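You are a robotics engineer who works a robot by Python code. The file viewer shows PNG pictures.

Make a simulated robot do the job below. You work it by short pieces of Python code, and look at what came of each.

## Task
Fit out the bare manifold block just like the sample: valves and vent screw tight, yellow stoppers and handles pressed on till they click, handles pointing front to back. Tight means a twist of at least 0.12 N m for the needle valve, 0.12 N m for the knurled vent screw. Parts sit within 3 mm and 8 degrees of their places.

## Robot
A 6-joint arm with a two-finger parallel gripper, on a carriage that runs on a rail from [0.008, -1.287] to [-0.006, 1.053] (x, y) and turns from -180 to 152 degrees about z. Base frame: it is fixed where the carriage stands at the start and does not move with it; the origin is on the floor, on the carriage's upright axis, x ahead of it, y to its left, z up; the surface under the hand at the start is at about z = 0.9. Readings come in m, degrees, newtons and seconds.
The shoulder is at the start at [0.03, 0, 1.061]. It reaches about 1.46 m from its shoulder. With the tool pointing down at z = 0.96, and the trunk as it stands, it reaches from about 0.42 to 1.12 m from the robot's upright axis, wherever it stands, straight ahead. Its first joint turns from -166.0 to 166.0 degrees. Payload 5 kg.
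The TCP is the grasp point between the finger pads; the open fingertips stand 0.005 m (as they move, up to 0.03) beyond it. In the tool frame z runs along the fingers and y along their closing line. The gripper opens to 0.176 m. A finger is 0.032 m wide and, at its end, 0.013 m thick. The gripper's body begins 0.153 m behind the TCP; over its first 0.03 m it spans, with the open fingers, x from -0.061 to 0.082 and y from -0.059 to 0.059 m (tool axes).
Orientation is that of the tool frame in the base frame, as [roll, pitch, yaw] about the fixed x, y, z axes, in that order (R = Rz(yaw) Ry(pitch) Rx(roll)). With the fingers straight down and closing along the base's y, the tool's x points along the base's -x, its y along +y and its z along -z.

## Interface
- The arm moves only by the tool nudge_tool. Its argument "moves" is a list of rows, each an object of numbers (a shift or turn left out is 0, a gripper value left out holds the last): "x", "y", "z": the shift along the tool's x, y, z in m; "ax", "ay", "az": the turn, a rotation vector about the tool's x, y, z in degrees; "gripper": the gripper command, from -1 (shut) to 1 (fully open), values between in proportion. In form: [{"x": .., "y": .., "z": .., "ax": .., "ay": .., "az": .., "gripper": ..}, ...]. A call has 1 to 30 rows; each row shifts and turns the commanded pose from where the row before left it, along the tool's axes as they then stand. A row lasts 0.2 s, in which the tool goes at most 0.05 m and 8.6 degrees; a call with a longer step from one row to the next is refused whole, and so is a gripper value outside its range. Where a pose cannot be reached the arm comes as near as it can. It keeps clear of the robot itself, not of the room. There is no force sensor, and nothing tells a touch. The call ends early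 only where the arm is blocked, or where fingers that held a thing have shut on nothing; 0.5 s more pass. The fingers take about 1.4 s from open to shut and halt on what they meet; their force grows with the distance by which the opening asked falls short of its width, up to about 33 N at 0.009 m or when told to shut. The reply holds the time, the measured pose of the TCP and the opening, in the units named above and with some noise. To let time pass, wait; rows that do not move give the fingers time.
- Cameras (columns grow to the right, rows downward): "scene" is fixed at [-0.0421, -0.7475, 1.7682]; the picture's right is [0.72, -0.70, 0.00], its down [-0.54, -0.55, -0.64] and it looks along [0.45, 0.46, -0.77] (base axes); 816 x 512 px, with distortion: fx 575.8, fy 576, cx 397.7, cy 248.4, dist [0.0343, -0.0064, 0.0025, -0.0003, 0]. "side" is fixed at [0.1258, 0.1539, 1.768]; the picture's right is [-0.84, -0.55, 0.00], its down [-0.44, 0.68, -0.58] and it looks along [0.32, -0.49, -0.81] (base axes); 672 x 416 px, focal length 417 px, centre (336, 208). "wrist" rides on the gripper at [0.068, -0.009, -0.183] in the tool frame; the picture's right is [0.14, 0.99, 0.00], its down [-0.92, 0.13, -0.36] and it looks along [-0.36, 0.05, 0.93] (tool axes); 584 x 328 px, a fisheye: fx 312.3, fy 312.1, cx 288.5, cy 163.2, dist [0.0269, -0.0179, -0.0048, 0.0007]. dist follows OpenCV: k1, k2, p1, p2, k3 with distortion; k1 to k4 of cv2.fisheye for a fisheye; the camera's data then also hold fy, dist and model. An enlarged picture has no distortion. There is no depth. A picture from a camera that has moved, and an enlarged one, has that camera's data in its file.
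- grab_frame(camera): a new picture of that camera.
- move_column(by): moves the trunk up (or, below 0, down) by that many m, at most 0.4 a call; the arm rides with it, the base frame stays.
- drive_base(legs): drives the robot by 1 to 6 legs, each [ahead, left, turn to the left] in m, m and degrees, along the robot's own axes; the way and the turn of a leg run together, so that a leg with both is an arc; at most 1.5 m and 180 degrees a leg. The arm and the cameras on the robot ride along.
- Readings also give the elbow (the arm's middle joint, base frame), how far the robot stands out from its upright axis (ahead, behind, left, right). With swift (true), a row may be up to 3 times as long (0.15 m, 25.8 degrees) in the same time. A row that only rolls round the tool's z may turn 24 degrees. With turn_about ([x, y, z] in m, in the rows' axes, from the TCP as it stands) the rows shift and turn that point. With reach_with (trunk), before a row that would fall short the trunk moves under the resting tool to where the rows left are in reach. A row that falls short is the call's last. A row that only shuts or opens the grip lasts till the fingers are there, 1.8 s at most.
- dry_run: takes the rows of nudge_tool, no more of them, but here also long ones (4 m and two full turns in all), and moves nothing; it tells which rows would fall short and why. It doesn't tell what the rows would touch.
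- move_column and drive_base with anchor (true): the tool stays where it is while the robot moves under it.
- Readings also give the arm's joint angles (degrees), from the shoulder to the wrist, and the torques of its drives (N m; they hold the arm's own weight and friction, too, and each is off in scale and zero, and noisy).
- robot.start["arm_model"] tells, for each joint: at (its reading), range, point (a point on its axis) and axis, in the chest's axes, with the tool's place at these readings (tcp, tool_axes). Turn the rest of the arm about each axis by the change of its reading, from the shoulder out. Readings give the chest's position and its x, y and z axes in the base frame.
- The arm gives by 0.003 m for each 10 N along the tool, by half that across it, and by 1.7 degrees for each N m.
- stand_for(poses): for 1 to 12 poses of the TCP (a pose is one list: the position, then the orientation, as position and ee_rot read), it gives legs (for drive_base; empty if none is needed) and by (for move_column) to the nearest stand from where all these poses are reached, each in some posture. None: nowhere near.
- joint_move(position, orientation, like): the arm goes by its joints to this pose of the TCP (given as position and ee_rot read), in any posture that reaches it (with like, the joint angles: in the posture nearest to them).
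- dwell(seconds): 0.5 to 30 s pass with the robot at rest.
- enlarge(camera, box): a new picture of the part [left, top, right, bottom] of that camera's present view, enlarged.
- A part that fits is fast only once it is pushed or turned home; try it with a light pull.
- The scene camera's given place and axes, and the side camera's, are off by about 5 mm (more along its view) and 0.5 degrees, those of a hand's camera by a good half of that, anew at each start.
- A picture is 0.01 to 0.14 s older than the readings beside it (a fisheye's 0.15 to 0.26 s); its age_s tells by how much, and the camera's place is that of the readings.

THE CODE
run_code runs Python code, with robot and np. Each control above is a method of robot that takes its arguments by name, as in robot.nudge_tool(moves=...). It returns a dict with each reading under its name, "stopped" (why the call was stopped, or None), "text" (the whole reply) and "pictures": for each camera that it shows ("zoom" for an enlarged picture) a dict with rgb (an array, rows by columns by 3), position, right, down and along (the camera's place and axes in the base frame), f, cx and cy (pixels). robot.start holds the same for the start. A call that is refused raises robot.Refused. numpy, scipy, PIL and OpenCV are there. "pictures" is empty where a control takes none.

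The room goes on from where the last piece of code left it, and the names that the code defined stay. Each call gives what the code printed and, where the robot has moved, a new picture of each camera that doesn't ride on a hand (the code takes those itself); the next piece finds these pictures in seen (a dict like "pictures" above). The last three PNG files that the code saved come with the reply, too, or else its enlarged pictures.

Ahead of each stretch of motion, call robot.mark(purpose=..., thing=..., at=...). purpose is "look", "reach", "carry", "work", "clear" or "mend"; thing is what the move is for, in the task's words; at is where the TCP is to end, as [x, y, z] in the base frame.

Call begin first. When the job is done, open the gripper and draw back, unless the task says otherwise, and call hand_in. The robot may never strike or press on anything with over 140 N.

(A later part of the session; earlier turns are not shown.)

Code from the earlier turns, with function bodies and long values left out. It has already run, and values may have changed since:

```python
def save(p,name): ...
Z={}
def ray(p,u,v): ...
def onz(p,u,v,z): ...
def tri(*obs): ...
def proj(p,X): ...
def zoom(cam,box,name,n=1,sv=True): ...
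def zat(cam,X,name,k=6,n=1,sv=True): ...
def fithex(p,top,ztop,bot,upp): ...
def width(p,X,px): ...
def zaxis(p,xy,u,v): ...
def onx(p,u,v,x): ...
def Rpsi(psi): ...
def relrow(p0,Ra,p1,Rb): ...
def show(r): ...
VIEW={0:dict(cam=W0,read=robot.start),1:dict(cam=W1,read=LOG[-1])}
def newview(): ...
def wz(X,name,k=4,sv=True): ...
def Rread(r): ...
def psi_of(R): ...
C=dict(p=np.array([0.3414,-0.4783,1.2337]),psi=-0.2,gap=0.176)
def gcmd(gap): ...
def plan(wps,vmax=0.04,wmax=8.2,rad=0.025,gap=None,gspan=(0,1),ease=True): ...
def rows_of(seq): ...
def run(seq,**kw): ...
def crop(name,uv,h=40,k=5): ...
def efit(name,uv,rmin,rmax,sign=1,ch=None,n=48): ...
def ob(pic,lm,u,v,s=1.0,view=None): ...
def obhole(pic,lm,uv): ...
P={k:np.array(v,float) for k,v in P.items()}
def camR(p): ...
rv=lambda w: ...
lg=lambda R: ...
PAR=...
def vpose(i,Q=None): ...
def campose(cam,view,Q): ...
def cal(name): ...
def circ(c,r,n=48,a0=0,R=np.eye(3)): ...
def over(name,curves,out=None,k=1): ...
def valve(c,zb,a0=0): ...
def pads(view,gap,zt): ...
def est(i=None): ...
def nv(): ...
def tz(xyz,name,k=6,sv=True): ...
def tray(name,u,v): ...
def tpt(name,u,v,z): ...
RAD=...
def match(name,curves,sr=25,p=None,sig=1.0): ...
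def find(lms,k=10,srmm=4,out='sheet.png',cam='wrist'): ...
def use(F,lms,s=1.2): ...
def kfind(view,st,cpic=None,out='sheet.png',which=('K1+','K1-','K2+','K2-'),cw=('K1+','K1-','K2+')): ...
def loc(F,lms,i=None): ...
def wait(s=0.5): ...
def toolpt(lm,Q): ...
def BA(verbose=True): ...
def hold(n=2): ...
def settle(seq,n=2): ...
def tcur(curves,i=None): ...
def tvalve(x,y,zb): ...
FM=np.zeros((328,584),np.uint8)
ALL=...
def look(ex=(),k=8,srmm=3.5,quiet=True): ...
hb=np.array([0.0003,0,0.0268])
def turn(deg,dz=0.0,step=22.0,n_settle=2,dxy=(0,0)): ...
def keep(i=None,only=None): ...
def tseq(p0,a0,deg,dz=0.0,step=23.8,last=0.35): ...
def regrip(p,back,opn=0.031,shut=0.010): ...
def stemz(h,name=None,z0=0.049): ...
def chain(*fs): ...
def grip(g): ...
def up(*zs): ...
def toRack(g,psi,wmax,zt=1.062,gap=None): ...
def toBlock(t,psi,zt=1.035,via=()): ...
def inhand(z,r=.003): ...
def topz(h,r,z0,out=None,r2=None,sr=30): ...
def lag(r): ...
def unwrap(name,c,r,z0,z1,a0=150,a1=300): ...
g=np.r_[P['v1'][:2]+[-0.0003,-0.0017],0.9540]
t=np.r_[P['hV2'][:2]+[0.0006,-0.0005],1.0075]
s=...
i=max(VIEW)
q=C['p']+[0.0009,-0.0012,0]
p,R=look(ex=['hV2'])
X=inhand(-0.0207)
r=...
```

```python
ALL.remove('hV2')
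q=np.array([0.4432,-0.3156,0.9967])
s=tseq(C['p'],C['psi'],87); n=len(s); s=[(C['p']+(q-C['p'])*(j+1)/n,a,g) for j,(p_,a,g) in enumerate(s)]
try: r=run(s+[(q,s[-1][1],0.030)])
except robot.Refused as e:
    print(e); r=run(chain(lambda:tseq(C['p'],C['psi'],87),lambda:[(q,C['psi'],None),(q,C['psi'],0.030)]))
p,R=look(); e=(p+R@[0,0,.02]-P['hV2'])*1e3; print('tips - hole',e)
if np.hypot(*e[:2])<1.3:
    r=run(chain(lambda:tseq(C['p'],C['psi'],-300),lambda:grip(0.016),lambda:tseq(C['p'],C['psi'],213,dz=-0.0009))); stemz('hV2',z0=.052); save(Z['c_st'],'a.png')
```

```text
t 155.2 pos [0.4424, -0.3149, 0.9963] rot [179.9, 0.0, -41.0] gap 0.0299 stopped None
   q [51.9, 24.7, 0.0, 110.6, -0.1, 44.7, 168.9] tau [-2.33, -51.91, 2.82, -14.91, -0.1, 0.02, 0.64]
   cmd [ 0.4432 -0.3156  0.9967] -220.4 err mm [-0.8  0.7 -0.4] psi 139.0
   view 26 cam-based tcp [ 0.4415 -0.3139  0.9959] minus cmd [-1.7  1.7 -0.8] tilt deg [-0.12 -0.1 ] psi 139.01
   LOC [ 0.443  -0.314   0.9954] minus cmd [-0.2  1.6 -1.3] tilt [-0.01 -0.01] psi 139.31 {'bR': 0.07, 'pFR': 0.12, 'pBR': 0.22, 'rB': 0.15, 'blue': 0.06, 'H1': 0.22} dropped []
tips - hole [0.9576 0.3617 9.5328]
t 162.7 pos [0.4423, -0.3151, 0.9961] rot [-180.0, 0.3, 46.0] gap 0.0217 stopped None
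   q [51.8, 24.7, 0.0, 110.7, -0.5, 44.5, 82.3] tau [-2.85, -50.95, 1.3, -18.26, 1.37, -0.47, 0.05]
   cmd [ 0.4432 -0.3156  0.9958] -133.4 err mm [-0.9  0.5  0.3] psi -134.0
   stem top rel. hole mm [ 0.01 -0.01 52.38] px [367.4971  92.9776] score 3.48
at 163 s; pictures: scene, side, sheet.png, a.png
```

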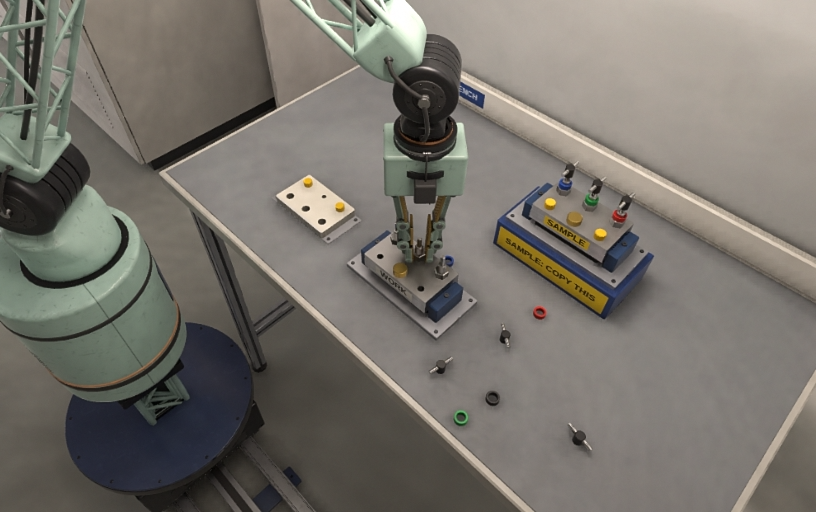

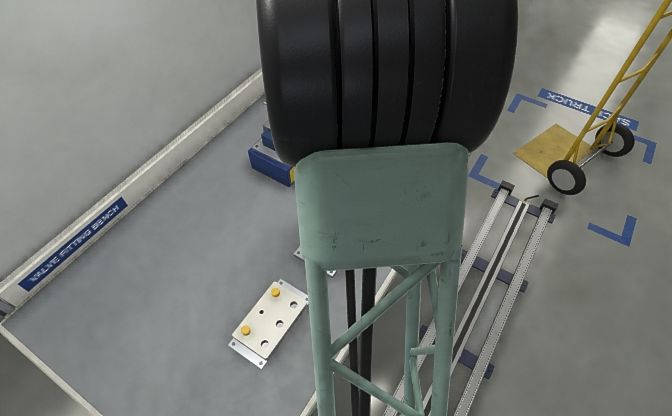

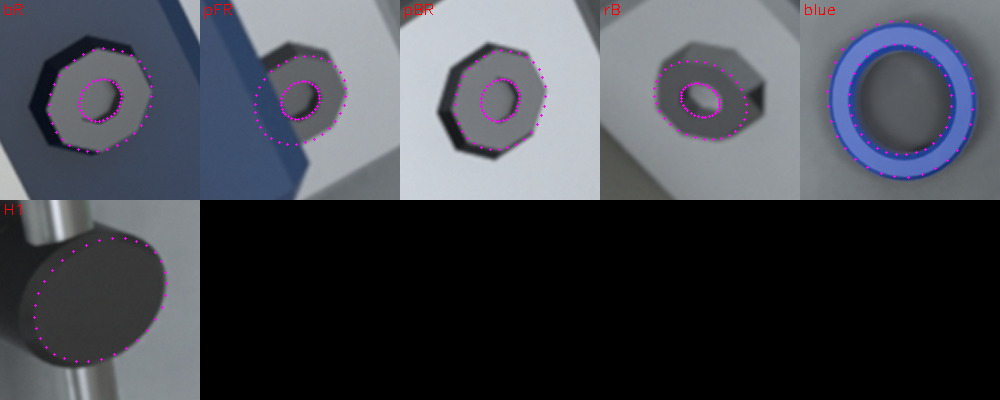

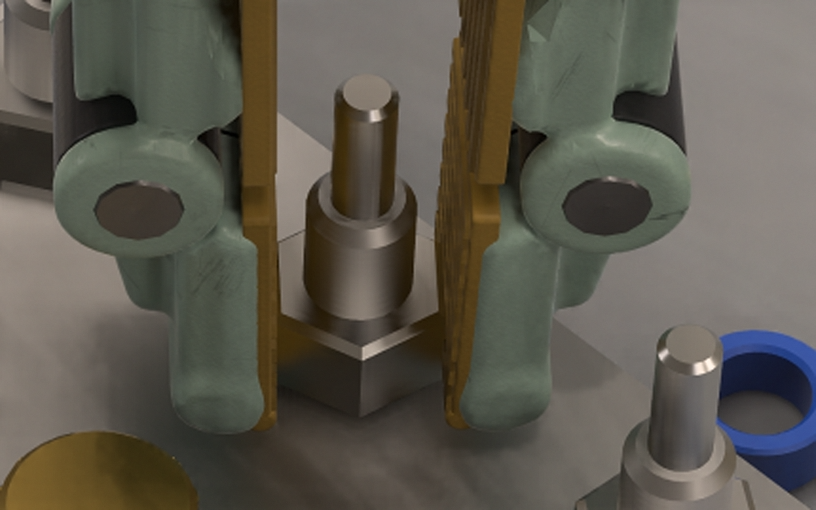

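```python
r=run(chain(lambda:tseq(C['p'],C['psi'],87),lambda:regrip(C['p'].copy(),300,opn=0.030,shut=0.016)))
r=run(chain(lambda:tseq(C['p'],C['psi'],300,dz=-0.0012),lambda:regrip(C['p'].copy(),300,opn=0.030,shut=0.012)))
r=run(chain(lambda:tseq(C['p'],C['psi'],132,dz=-0.0006),lambda:tseq(C['p'],C['psi'],20,step=5,last=1))); print('lag',lag(r))
i=nv(); tz([0,0,0.01],'h',k=6);
```

```text
t 169.1 pos [0.4423, -0.3155, 0.9965] rot [-179.9, 0.1, -100.6] gap 0.0217 stopped None
   q [52.0, 24.7, 0.0, 110.6, 0.1, 44.7, -131.8] tau [-2.47, -50.46, -0.55, -15.8, -0.08, -0.24, 0.43]
   cmd [ 0.4432 -0.3156  0.9958] 79.6 err mm [-0.9  0.1  0.7] psi 79.4
t 177.9 pos [0.442, -0.3142, 0.9947] rot [179.9, 0.1, -100.8] gap 0.0217 stopped None
   q [52.0, 24.9, 0.0, 110.6, 0.0, 44.8, -131.4] tau [-1.83, -50.95, 0.85, -14.33, -0.1, 0.04, 0.41]
   cmd [ 0.4432 -0.3156  0.9946] 79.6 err mm [-1.2  1.4  0.1] psi 79.2
t 180.7 pos [0.4422, -0.3155, 0.9929] rot [-179.8, -0.2, 108.1] gap 0.0239 stopped None
   q [51.9, 24.9, 0.0, 110.5, -0.1, 44.7, 19.8] tau [0.73, -51.88, 0.27, -13.87, 0.43, 0.14, 1.12]
   cmd [ 0.4432 -0.3156  0.994 ] -72.4 err mm [-1.   0.1 -1.1] psi -71.9
lag 0.5
   view 27 cam-based tcp [ 0.4411 -0.3154  0.9935] minus cmd [-2.1  0.2 -0.5] tilt deg [-0.06  0.07] psi -71.91
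at 181 s; pictures: scene, side, w27_h.png
```

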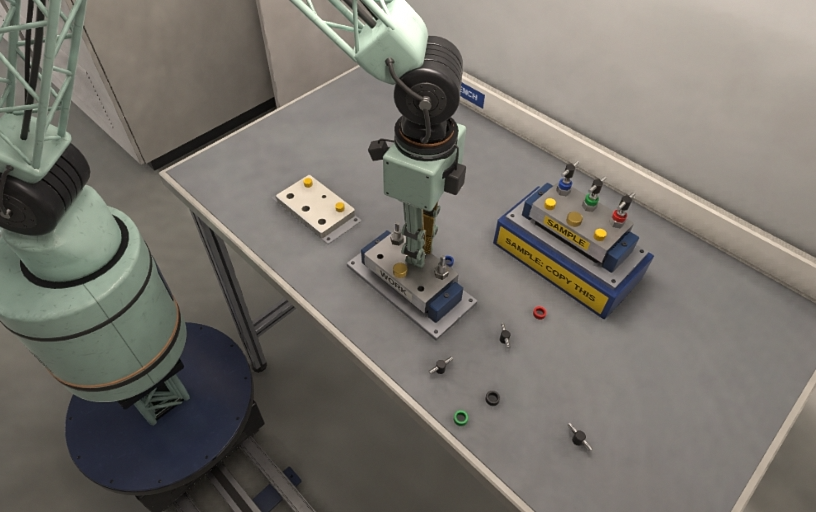

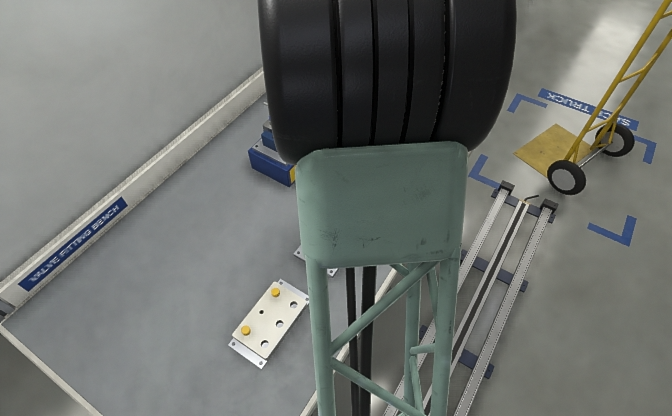

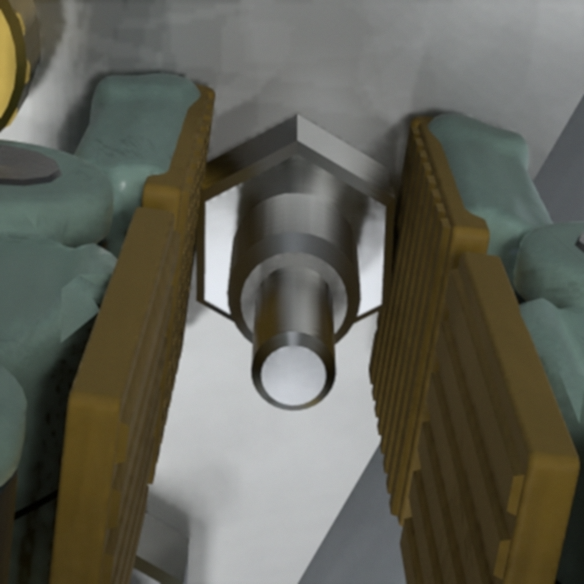

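```python
robot.mark(purpose='clear',thing='needle valve',at=[0.442,-0.314,1.06])
r=run(grip(0.030)); print('lag',lag(r))
g=np.r_[P['s2'][:2]+[0.0003,-0.0015],0.9522]
robot.mark(purpose='reach',thing='yellow stopper',at=g.tolist())
s=settle(toRack(g,38,8.4,zt=1.066)); r=run(s)
p,R=look(); T=R.T@(P['s2']-p); print('top in tool',T)
X=inhand(T[2],.0081); i=max(VIEW); over('w%d_h'%i,tcur([circ(X,.0081)]),'a.png')
for h in('hV1','hV2','hV3'): stemz(h)
zat('scene',[0.42,-0.314,0.98],'c_blk',k=7);
```

```text
t 181.2 pos [0.4423, -0.3154, 0.9928] rot [-179.9, -0.1, 107.3] gap 0.0302 stopped None
   q [51.9, 24.9, 0.0, 110.5, -0.1, 44.7, 20.6] tau [-1.89, -50.62, 1.44, -14.74, -0.15, 0.29, 0.56]
   cmd [ 0.4432 -0.3156  0.994 ] -72.4 err mm [-0.9  0.2 -1.2] psi -72.7
lag -0.30000000000001137
t 185.6 pos [0.4459, -0.095, 0.9523] rot [-180.0, 0.1, -142.5] gap 0.0302 stopped None
   q [36.8, 17.8, 0.0, 131.3, 0.2, 30.8, -74.7] tau [-2.98, -40.39, 0.77, -12.79, 0.02, 0.22, 0.54]
   cmd [ 0.4452 -0.0957  0.9522] 38 err mm [0.737  0.7429 0.1   ] psi 37.5
   view 28 cam-based tcp [ 0.4468 -0.095   0.9517] minus cmd [ 1.6  0.7 -0.5] tilt deg [0.13 0.03] psi 37.48
   LOC [ 0.4459 -0.0954  0.951 ] minus cmd [ 0.7  0.4 -1.2] tilt [0.11 0.06] psi 37.5 {'pBL': 0.07, 'rF': 0.07} dropped []
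top in tool [0.0001 0.0015 0.0151]
   in hand [ 0.31  1.51 15.1 ] score 2.81
   stem top rel. hole mm [ 0.01 -0.01 50.07] px [356.1649 104.7092] score 3.5
   stem top rel. hole mm [-0.01  0.02 50.12] px [366.5943 104.8404] score 3.76
   stem top rel. hole mm [-0.01  0.01 50.12] px [378.7654 106.837 ] score 3.95
at 186 s; pictures: scene, side, sheet.png, a.png, c_blk.png
```

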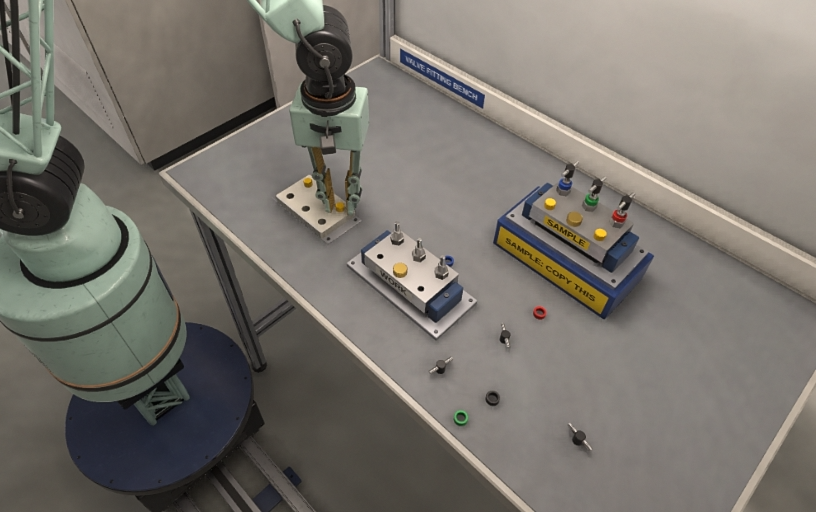

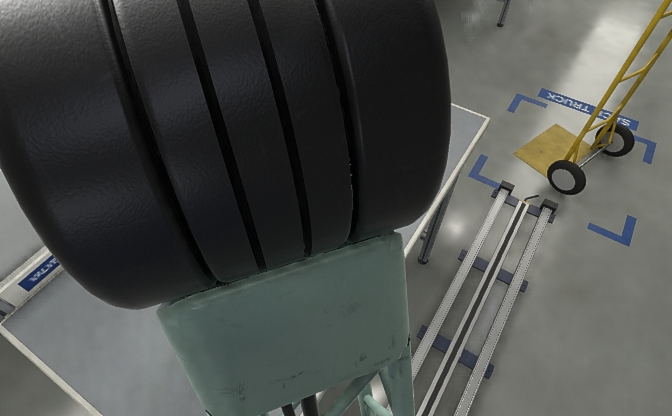

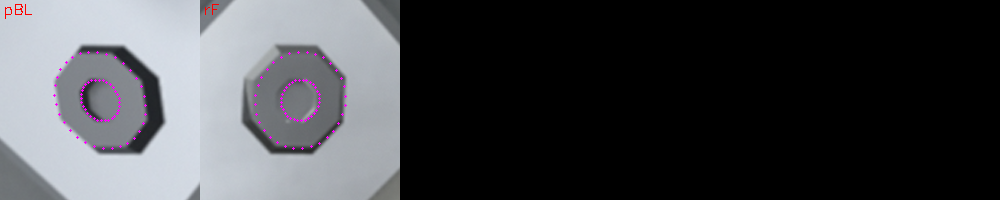

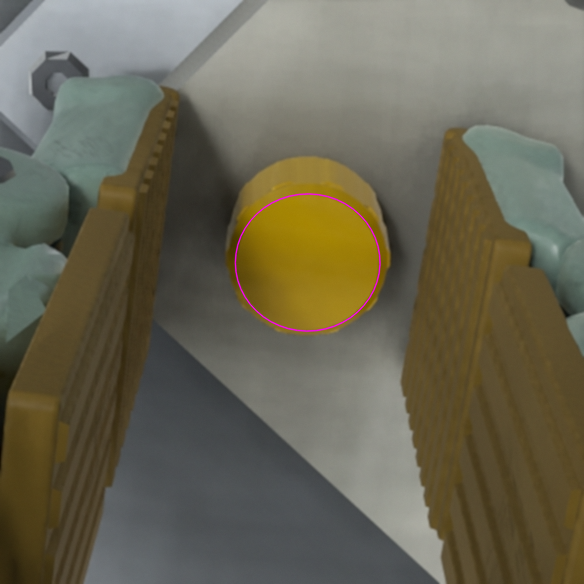

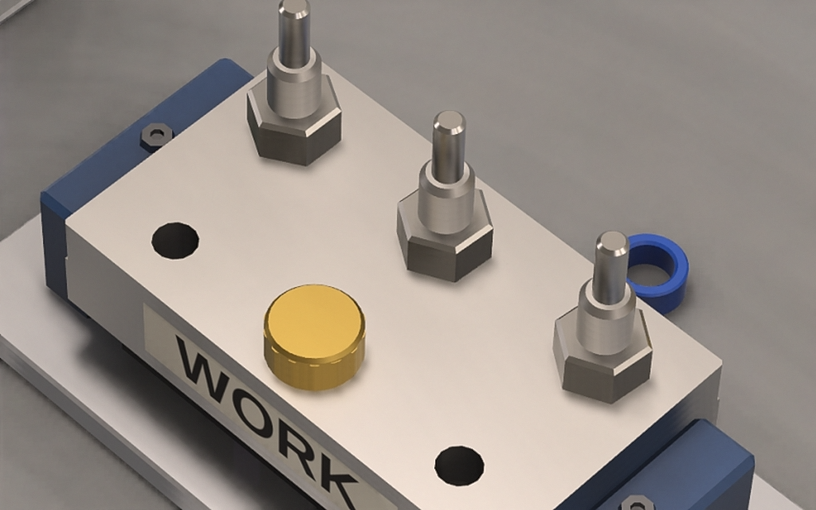

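```python
q=C['p']+Rpsi(C['psi'])@np.array([0.0002,0.0013,-0.0005])
r=run([(q,C['psi'],None),(q,C['psi'],0.0)]); assert 0.015<r['finger_gap']<0.021
ALL.remove('s2')
def carry(t,psi,zt,z0=None):
    return chain(lambda:up(0.004,0.012,0.026),lambda:plan([([*C['p'][:2],z0 or zt],C['psi']),([t[0],t[1],zt],psi),([t[0],t[1],t[2]+.005],psi)],vmax=0.035,rad=0.022),lambda:[(np.array(t),psi,None)])
t=np.r_[P['hS1'][:2]+[0.0008,-0.0009],1.008]
robot.mark(purpose='carry',thing='yellow stopper',at=[float(t[0]),float(t[1]),0.997])
r=run(settle(carry(t,38,1.048,1.04)))
p,R=look(ex=['hS1']); X=inhand(0.0155,.0081); print('tip - hole',(p+R@(X+[0,0,.023])-P['hS1'])*1e3)
i=max(VIEW); cur=tcur([circ(X,.0081),circ(X+[0,0,.011],.009),circ(X+[0,0,.023],.005)])+[circ(P['hS1'],.006)]; over('w%d_h'%i,cur,'a.png'); zat('scene',P['hS1']+[0,0,.015],'c_st',k=14,sv=False); over('c_st',cur,'b.png');
```

```text
t 186.4 pos [0.4451, -0.0943, 0.9518] rot [-179.9, 0.1, -142.5] gap 0.0178 stopped None
   q [36.8, 17.7, 0.0, 131.4, 0.1, 30.8, -74.7] tau [-3.92, -37.92, 1.53, -11.77, -0.3, 0.21, 0.56]
   cmd [ 0.4442 -0.0948  0.9527] 38 err mm [ 0.895   0.5416 -0.9   ] psi 37.5
t 189.7 pos [0.3948, -0.2646, 1.0084] rot [-179.9, 0.1, -142.5] gap 0.0178 stopped None
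   q [52.7, 19.2, 0.0, 118.6, 0.1, 42.1, -90.5] tau [-2.06, -41.88, -0.37, -13.01, -0.36, 0.33, 0.83]
   cmd [ 0.3956 -0.2655  1.008 ] 38 err mm [-0.7648  0.8881  0.4   ] psi 37.5
   view 29 cam-based tcp [ 0.3933 -0.2641  1.008 ] minus cmd [-2.2  1.3 -0. ] tilt deg [-0.02  0.03] psi 37.56
   LOC [ 0.3925 -0.2649  1.0064] minus cmd [-3.1  0.6 -1.6] tilt [-0.1  -0.17] psi 38.55 {'hS2': 0.82, 'bR': 0.23, 'pBL': 0.4} dropped ['pBR', 'blue']
   in hand [ 0.18 -0.03 15.5 ] score 3.23
tip - hole [-2.4932 -0.5227  2.0378]
at 190 s; pictures: scene, side, sheet.png, a.png, b.png
```

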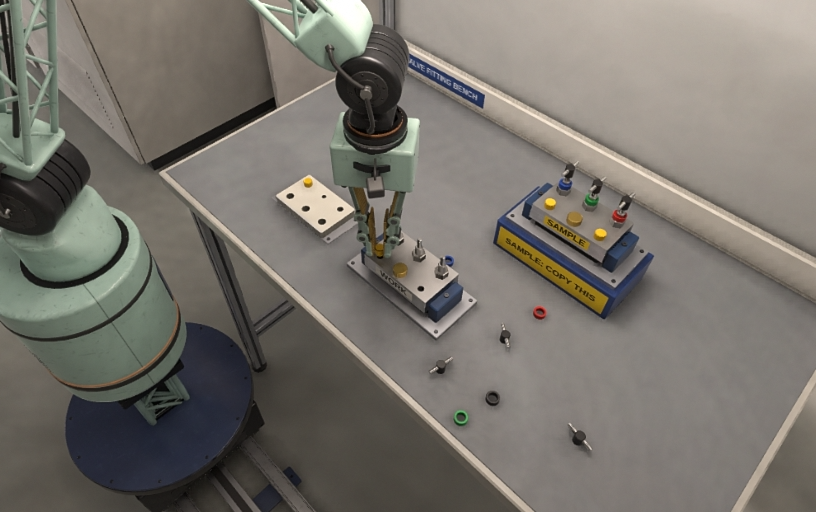

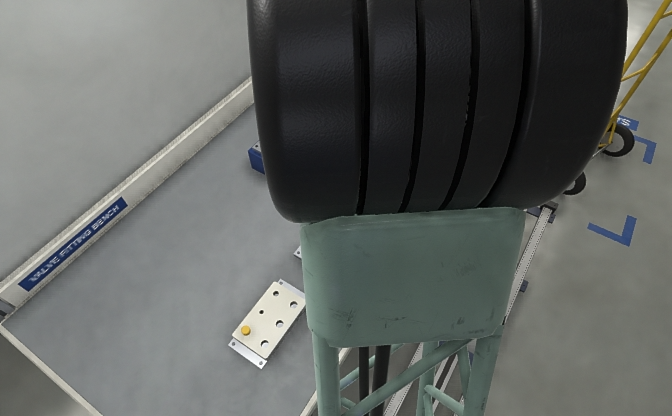

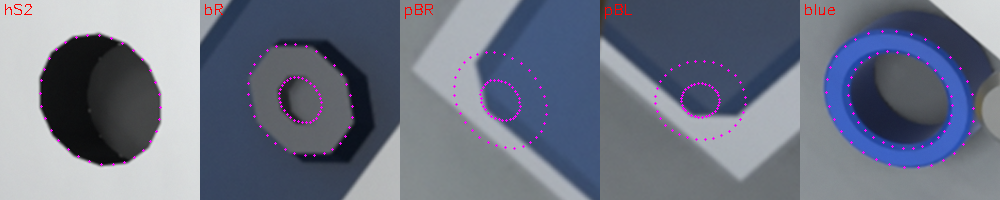

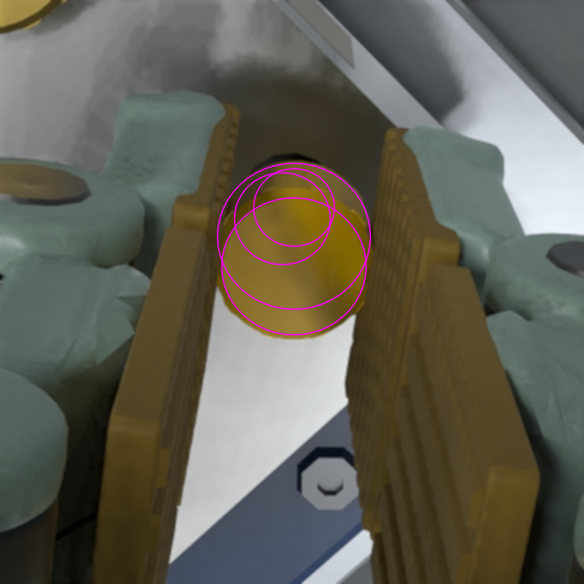

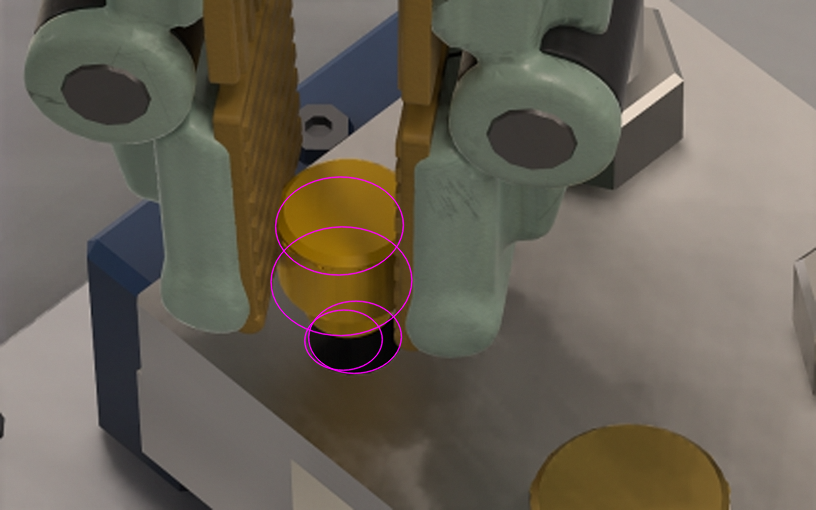

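```python
import io,contextlib,itertools
P['xvent']=P['hVent']+[0,0,.01225]; RAD['xvent']=[.0115]
for j in'123': P['xv'+j]=P['hV'+j]+[0,0,.0501]; RAD['xv'+j]=[.003]
ALL+=['xvent','xv1','xv2','xv3']
BOX=[([.378,-.392,.9],[.466,-.236,.9655]),([.386,-.412,.9],[.458,-.216,.953]),([.375,-.119,.9],[.466,.031,.9235])]
def hidden(o,X):
    S=X+np.linspace(0,.4,200)[:,None]*(o-X)
    return any(((S>a)&(S<b)).all(1).any() for a,b in BOX)
def look(ex=(),k=8,srmm=3.0):
    i=nv(); c=VIEW[i]['cam']; L=[]
    for l in ALL:
        if l in ex: continue
        cc=circ(P[l],max(RAD[l])*.8,8); uv=proj(c,cc)
        if np.dot(P[l]-c['position'],c['along'])>0 and (uv>4).all() and (uv[:,0]<580).all() and (uv[:,1]<324).all() and not FM[uv[:,1].astype(int),uv[:,0].astype(int)].any() and np.linalg.norm((P[l]-c['position'])[:2])<0.24 and not any(hidden(c['position'],x) for x in cc): L.append(l)
    e=[];F={}
    if L:
      with contextlib.redirect_stdout(io.StringIO()):
        F=find(L,k=k,srmm=srmm,out='/tmp/sheet.png')
        d0=PAR['V%d'%i].copy()
        def fit(S):
            PAR['V%d'%i]=d0.copy(); loc(F,S)
            e=np.array([np.linalg.norm(proj(cal(F[l][0]),P[l])[0]-F[l][1])/Z[F[l][0]]['f']*np.dot(P[l]-c['position'],c['along'])*1e3 for l in S])
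            return ((e/.15)**2).sum()+(((PAR['V%d'%i]-d0)/[.0012,.0012,.0008,.0015,.0015,.0015])**2).sum()+12*(len(L)-len(S)),e
        subs=[list(S) for n in range(max(1,len(L)-2),len(L)+1) for S in itertools.combinations(L,n)]
        S=min(subs,key=lambda S:fit(S)[0]); _,e=fit(S); L=S
    p,R=vpose(i); VIEW[i]['F']=F;VIEW[i]['L']=L
    print('   LOC',p,'minus cmd',np.round((p-C['p'])*1e3,1),'tilt',np.round(np.degrees(R[:2,2]),2),'psi',round(psi_of(R),2),dict(zip(L,np.round(e,2).tolist())),'dropped',[l for l in F if l not in L])
    return p,R
def both(z,r,rs=None):
    """top centre of the held part from wrist and scene pictures"""
    i=max(VIEW); p,R=vpose(i); X=inhand(z,r); W=p+R@X
    uvw=proj(cal('w%d_h'%i),W)[0]; zat('scene',W-[0,0,.008],'c_st',k=14,sv=False); q=cal('c_st')
    d,s,UV=match('c_st',[circ(W,x,48) for x in (rs or [r])],sr=22,sig=1.5); uv=proj(q,W)[0]+d
    Y,res=tri((cal('w%d_h'%i),*uvw),(q,*uv)); print('   top',Y,'res',res*1e3,'in tool',np.round(R.T@(Y-p)*1e3,2)); return Y
p,R=look(ex=['hS1']); Y=both(.0155,.0081); print('top - hole',(Y-P['hS1'])*1e3)
i=max(VIEW); cur=[circ(Y,.0081),circ(Y-[0,0,.011],.009),circ(P['hS1'],.006)]; over('w%d_h'%i,cur,'a.png'); over('c_st',cur,'b.png');
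```

```text
view 30 cam-based tcp [ 0.3933 -0.2641  1.008 ] minus cmd [-2.2  1.3 -0. ] tilt deg [-0.02  0.03] psi 37.56
   LOC [ 0.3944 -0.2642  1.0081] minus cmd [-1.2  1.3  0.1] tilt [0.05 0.01] psi 37.52 {'hS2': 0.02, 'bR': 0.04, 'xvent': 0.05, 'xv3': 0.06} dropped ['blue']
   in hand [ 0.15 -0.01 15.5 ] score 3.13
   top [ 0.3945 -0.2642  0.992 ] res [0.0647 0.0647] in tool [-0.04 -0.05 16.02]
top - hole [-0.2849  0.4145 26.17  ]
at 190 s; pictures: sheet.png, a.png, b.png
```

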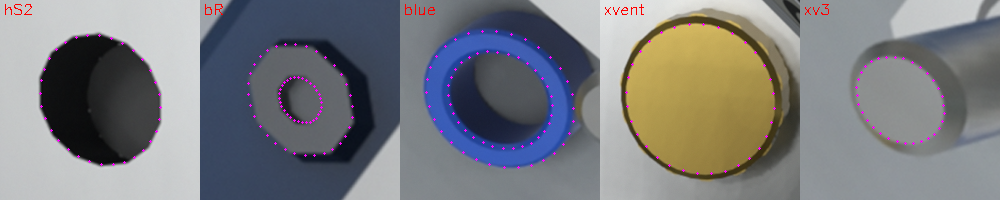

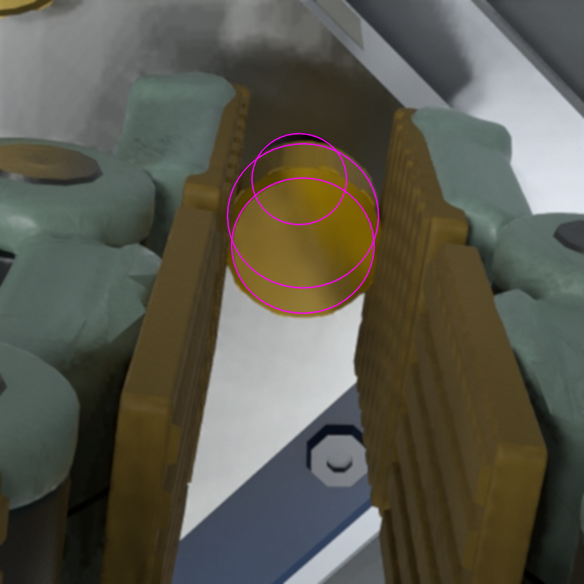

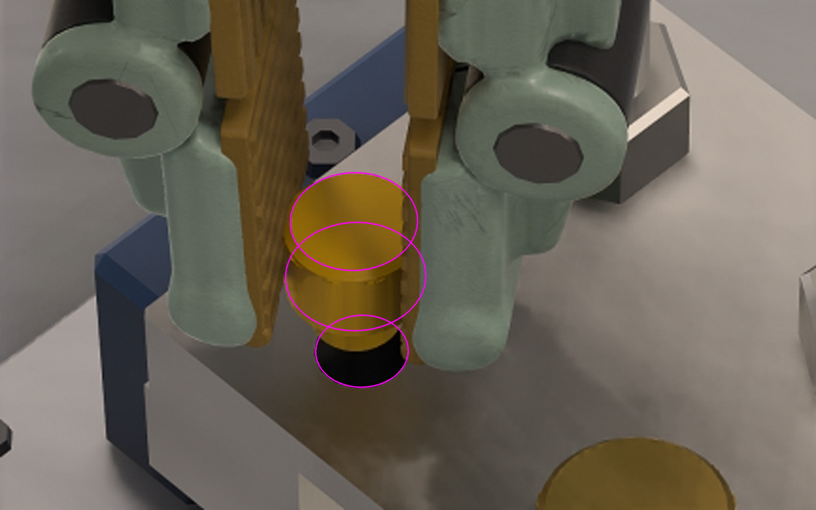

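```python
robot.mark(purpose='work',thing='yellow stopper',at=[0.3948,-0.2646,0.993])
q=C['p']+[0.0003,-0.0004,0]
r=run(settle([(q-[0,0,z],C['psi'],None) for z in(0.002,0.005,0.009,0.013,0.016,0.018)],1))
topz('hS1',.0081,.013,'b.png'); p,R=look(ex=['hS1']);
```

```text
t 191.2 pos [0.395, -0.2649, 0.9941] rot [-179.9, 0.0, -142.5] gap 0.0178 stopped None
   q [52.6, 20.2, 0.0, 119.3, 0.0, 40.5, -90.4] tau [-3.06, -37.52, -1.44, -10.49, -0.27, -0.33, 0.55]
   cmd [ 0.3959 -0.2659  0.99  ] 38 err mm [-0.8648  0.9881  4.1   ] psi 37.5
   top rel. hole mm [ 0.06 -0.05 12.25] score 2.86
   view 31 cam-based tcp [ 0.3939 -0.2643  0.9935] minus cmd [-2.   1.6  3.5] tilt deg [ 0.03 -0.06] psi 37.61
   LOC [ 0.3947 -0.2646  0.9937] minus cmd [-1.1  1.3  3.7] tilt [ 0.06 -0.04] psi 37.53 {'hS2': 0.05, 'bR': 0.02, 'xvent': 0.06, 'xv3': 0.12} dropped ['blue']
at 191 s; pictures: scene, side, b.png, sheet.png
```

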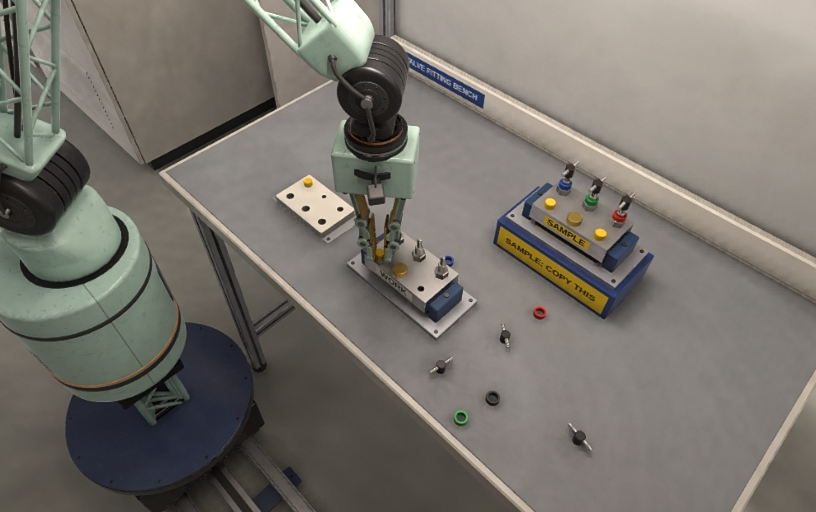

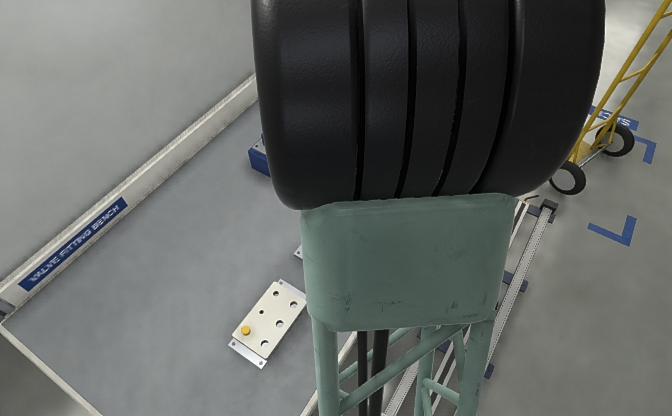

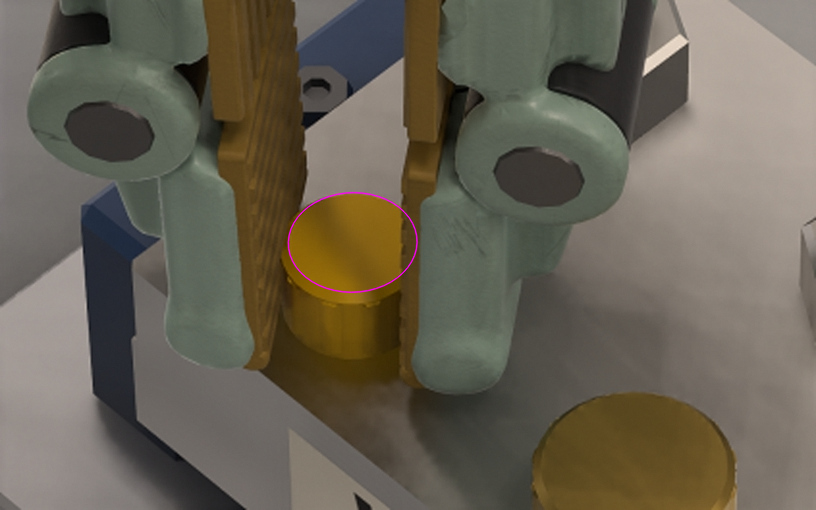

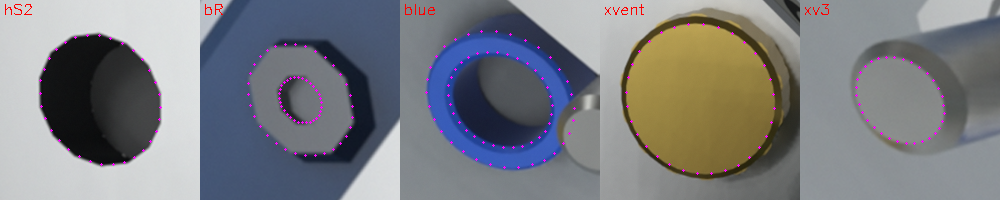

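```python
def zs(*z): return [(np.r_[C['p'][:2],a],C['psi'],None) for a in z]
r=run(settle(zs(0.988,0.988,0.992,0.9956),1))
topz('hS1',.0081,.013,'b.png'); p,R=look(ex=['hS1']);
```

```text
t 192.3 pos [0.395, -0.2649, 0.9941] rot [-180.0, -0.1, -142.5] gap 0.0178 stopped None
   q [52.5, 20.1, 0.0, 119.3, -0.2, 40.5, -90.2] tau [-4.65, -48.55, 1.6, -12.86, 0.66, 0.68, 0.35]
   cmd [ 0.3959 -0.2659  0.9956] 38 err mm [-0.8648  0.9881 -1.5   ] psi 37.5
   top rel. hole mm [ 0.05 -0.04 12.28] score 2.87
   view 32 cam-based tcp [ 0.3939 -0.2643  0.9935] minus cmd [-2.   1.6 -2.1] tilt deg [-0.03 -0.13] psi 37.58
   LOC [ 0.3948 -0.2645  0.9936] minus cmd [-1.   1.3 -2. ] tilt [-0.03 -0.07] psi 37.52 {'hS2': 0.05, 'bR': 0.03, 'xvent': 0.05, 'xv3': 0.13} dropped ['blue']
at 192 s; pictures: scene, side, b.png, sheet.png
```

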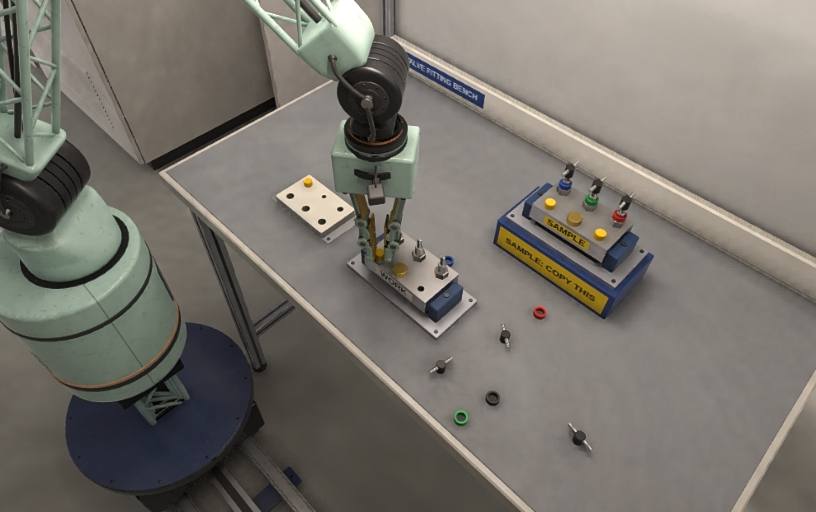

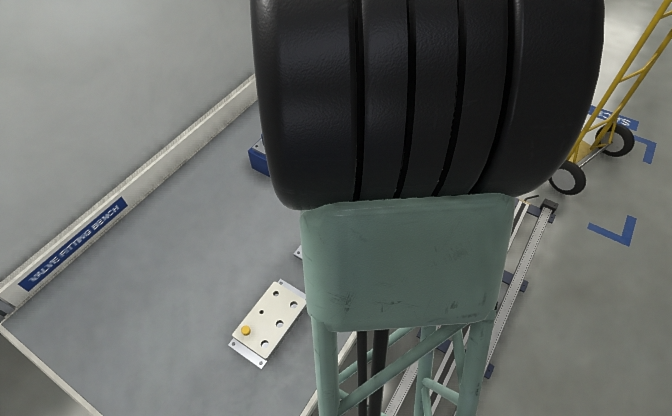

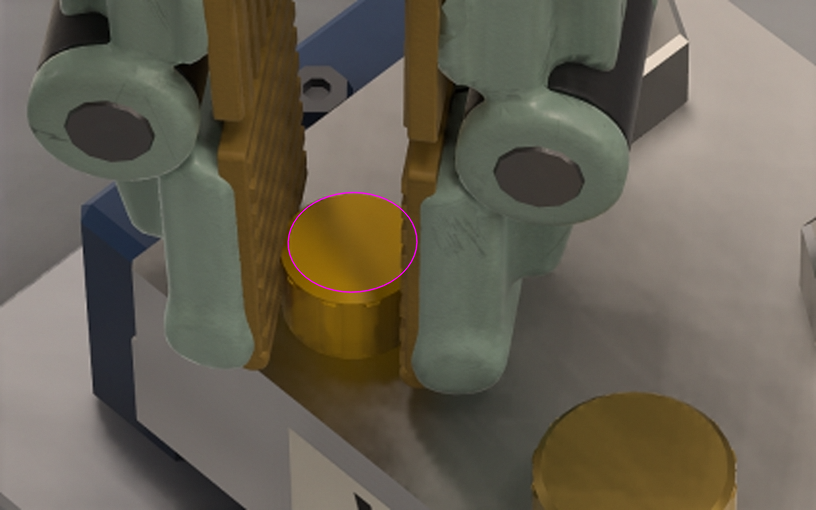

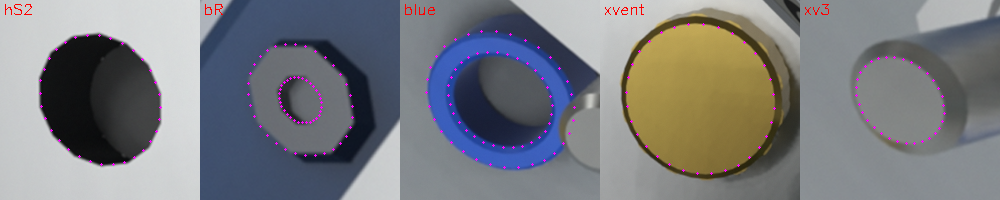

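```python
ALL.remove('hS1'); P['xs1']=P['hS1']+[0,0,.01225]; RAD['xs1']=[.0081]; ALL.append('xs1')
robot.mark(purpose='clear',thing='yellow stopper',at=[0.395,-0.265,1.05])
r=run(grip(0.029))
g=np.r_[P['s1'][:2]+[-0.0005,-0.0012],0.9526]
robot.mark(purpose='reach',thing='yellow stopper',at=g.tolist())
r=run(settle(toRack(g,38,8.4,zt=1.056)))
p,R=look(); T=R.T@(P['s1']-p); print('top in tool',T)
X=inhand(T[2],.0081); i=max(VIEW); over('w%d_h'%i,tcur([circ(X,.0081)]),'a.png'); topz('hS1',.0081,.013,'b.png');
```

```text
t 193.1 pos [0.3952, -0.2646, 0.9944] rot [-179.9, 0.0, -142.4] gap 0.0297 stopped None
   q [52.6, 20.0, 0.0, 119.2, 0.0, 40.7, -90.5] tau [-1.56, -42.96, -1.23, -13.38, -0.16, 0.09, 0.52]
   cmd [ 0.3959 -0.2659  0.9956] 38 err mm [-0.6648  1.2881 -1.2   ] psi 37.6
t 196.6 pos [0.445, 0.0058, 0.9534] rot [-179.9, 0.0, -142.4] gap 0.0297 stopped None
   q [26.8, 14.4, 0.0, 137.2, 0.0, 28.3, -64.6] tau [0.11, -34.46, 2.65, -9.02, -0.02, 0.22, 0.65]
   cmd [0.4437 0.0042 0.9526] 38 err mm [1.2869 1.5977 0.8   ] psi 37.6
   view 33 cam-based tcp [0.4469 0.0053 0.9538] minus cmd [3.2 1.1 1.2] tilt deg [ 0.08 -0.09] psi 37.5
   LOC [0.4462 0.0055 0.9536] minus cmd [2.5 1.3 1. ] tilt [ 0.07 -0.09] psi 37.54 {} dropped []
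top in tool [0.0017 0.0012 0.0177]
   in hand [ 1.21  1.36 17.74] score 2.87
   top rel. hole mm [-0.03  0.03 12.28] score 3.82
at 197 s; pictures: scene, side, a.png, b.png
```

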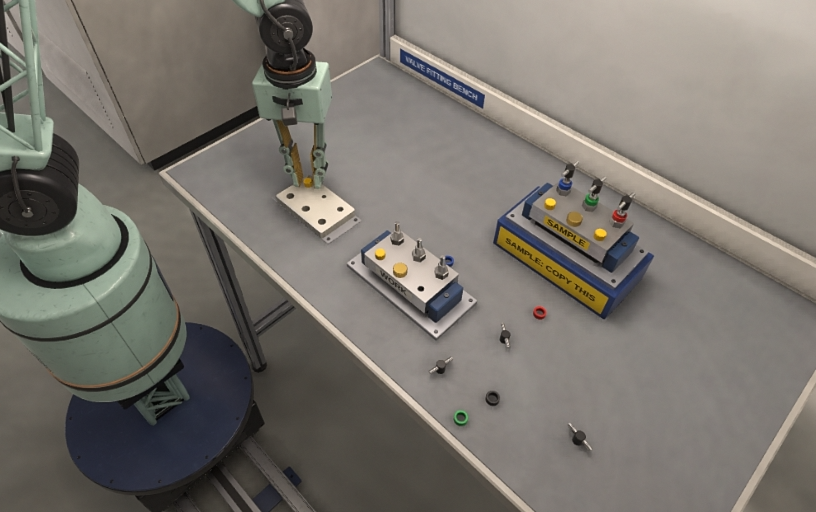

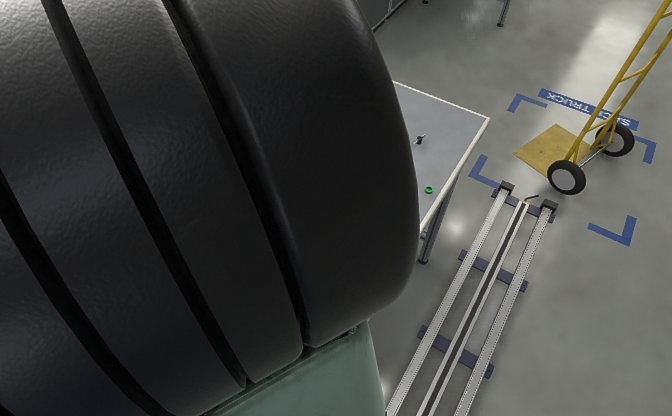

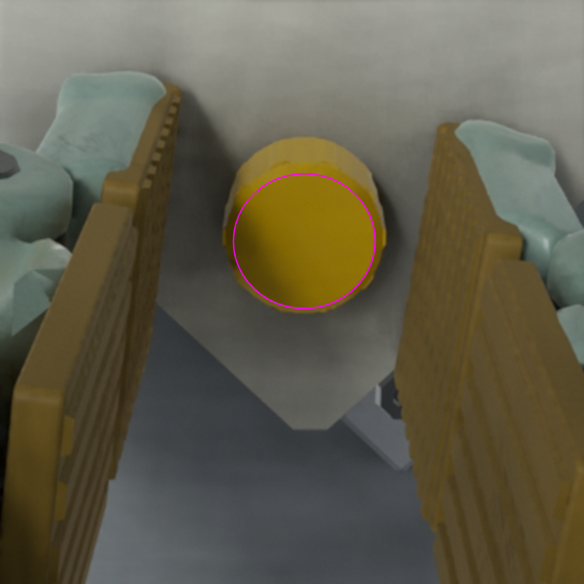

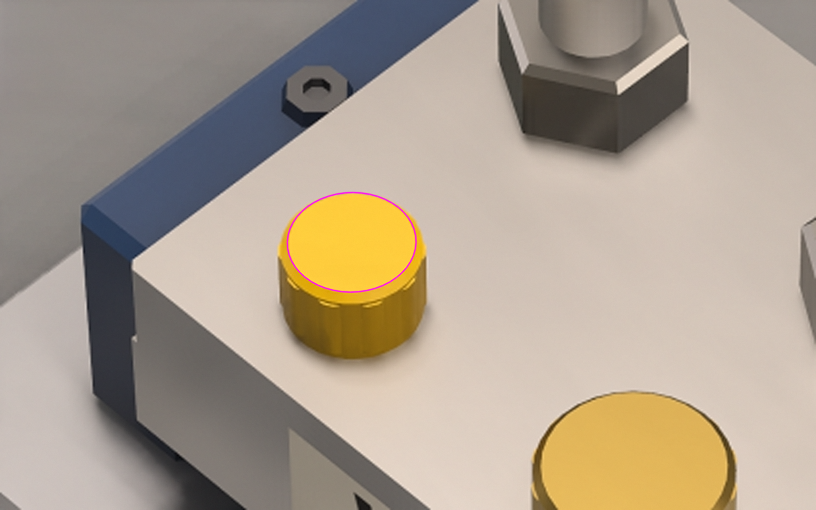

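```python
q=C['p']+Rpsi(C['psi'])@np.array([0.0013,0.0013,0.0012])
r=run([(q,C['psi'],None),(q,C['psi'],0.0)]); assert 0.015<r['finger_gap']<0.021
ALL.remove('s1')
t=np.r_[P['hS2'][:2]+[0.0009,-0.0010],1.008]
robot.mark(purpose='carry',thing='yellow stopper',at=[float(t[0]),float(t[1]),0.997])
r=run(settle(carry(t,38,1.056,1.045)))
ALL.remove('hS2')
p,R=look(); Y=both(.016,.0081); print('top - hole',(Y-P['hS2'])*1e3)
i=max(VIEW); cur=[circ(Y,.0081),circ(Y-[0,0,.011],.009),circ(P['hS2'],.006)]; over('w%d_h'%i,cur,'a.png'); over('c_st',cur,'b.png');
```

```text
t 197.5 pos [0.4431, 0.0056, 0.9524] rot [-180.0, 0.0, -142.5] gap 0.0181 stopped None
   q [27.0, 14.4, 0.0, 137.6, 0.0, 27.9, -64.7] tau [-3.05, -34.41, 2.06, -11.12, -0.19, 0.12, 0.58]
   cmd [0.4419 0.0044 0.9514] 38 err mm [1.2117 1.1736 1.    ] psi 37.5
t 201.8 pos [0.3959, -0.3646, 1.0097] rot [-179.8, 0.1, -142.4] gap 0.0181 stopped None
   q [57.6, 24.9, 0.0, 108.2, 0.0, 46.7, -95.5] tau [0.21, -50.63, 0.88, -15.22, -0.15, 0.01, 0.59]
   cmd [ 0.3962 -0.3657  1.008 ] 38 err mm [-0.3061  1.0854  1.7   ] psi 37.6
   view 34 cam-based tcp [ 0.3953 -0.3652  1.0086] minus cmd [-0.9  0.4  0.6] tilt deg [ 0.04 -0.2 ] psi 37.62
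   LOC [ 0.3953 -0.3654  1.0086] minus cmd [-0.9  0.3  0.6] tilt [ 0.14 -0.14] psi 37.49 {'pFR': 0.08, 'red': 0.18, 'H2': 0.23, 'xv2': 0.13} dropped []
   in hand [-0.79  0.01 16.  ] score 3.59
   top [ 0.3955 -0.3654  0.9946] res [0.0016 0.0016] in tool [-0.08 -0.09 13.93]
top - hole [ 0.159  -0.7384 28.7636]
at 202 s; pictures: scene, side, sheet.png, a.png, b.png
```

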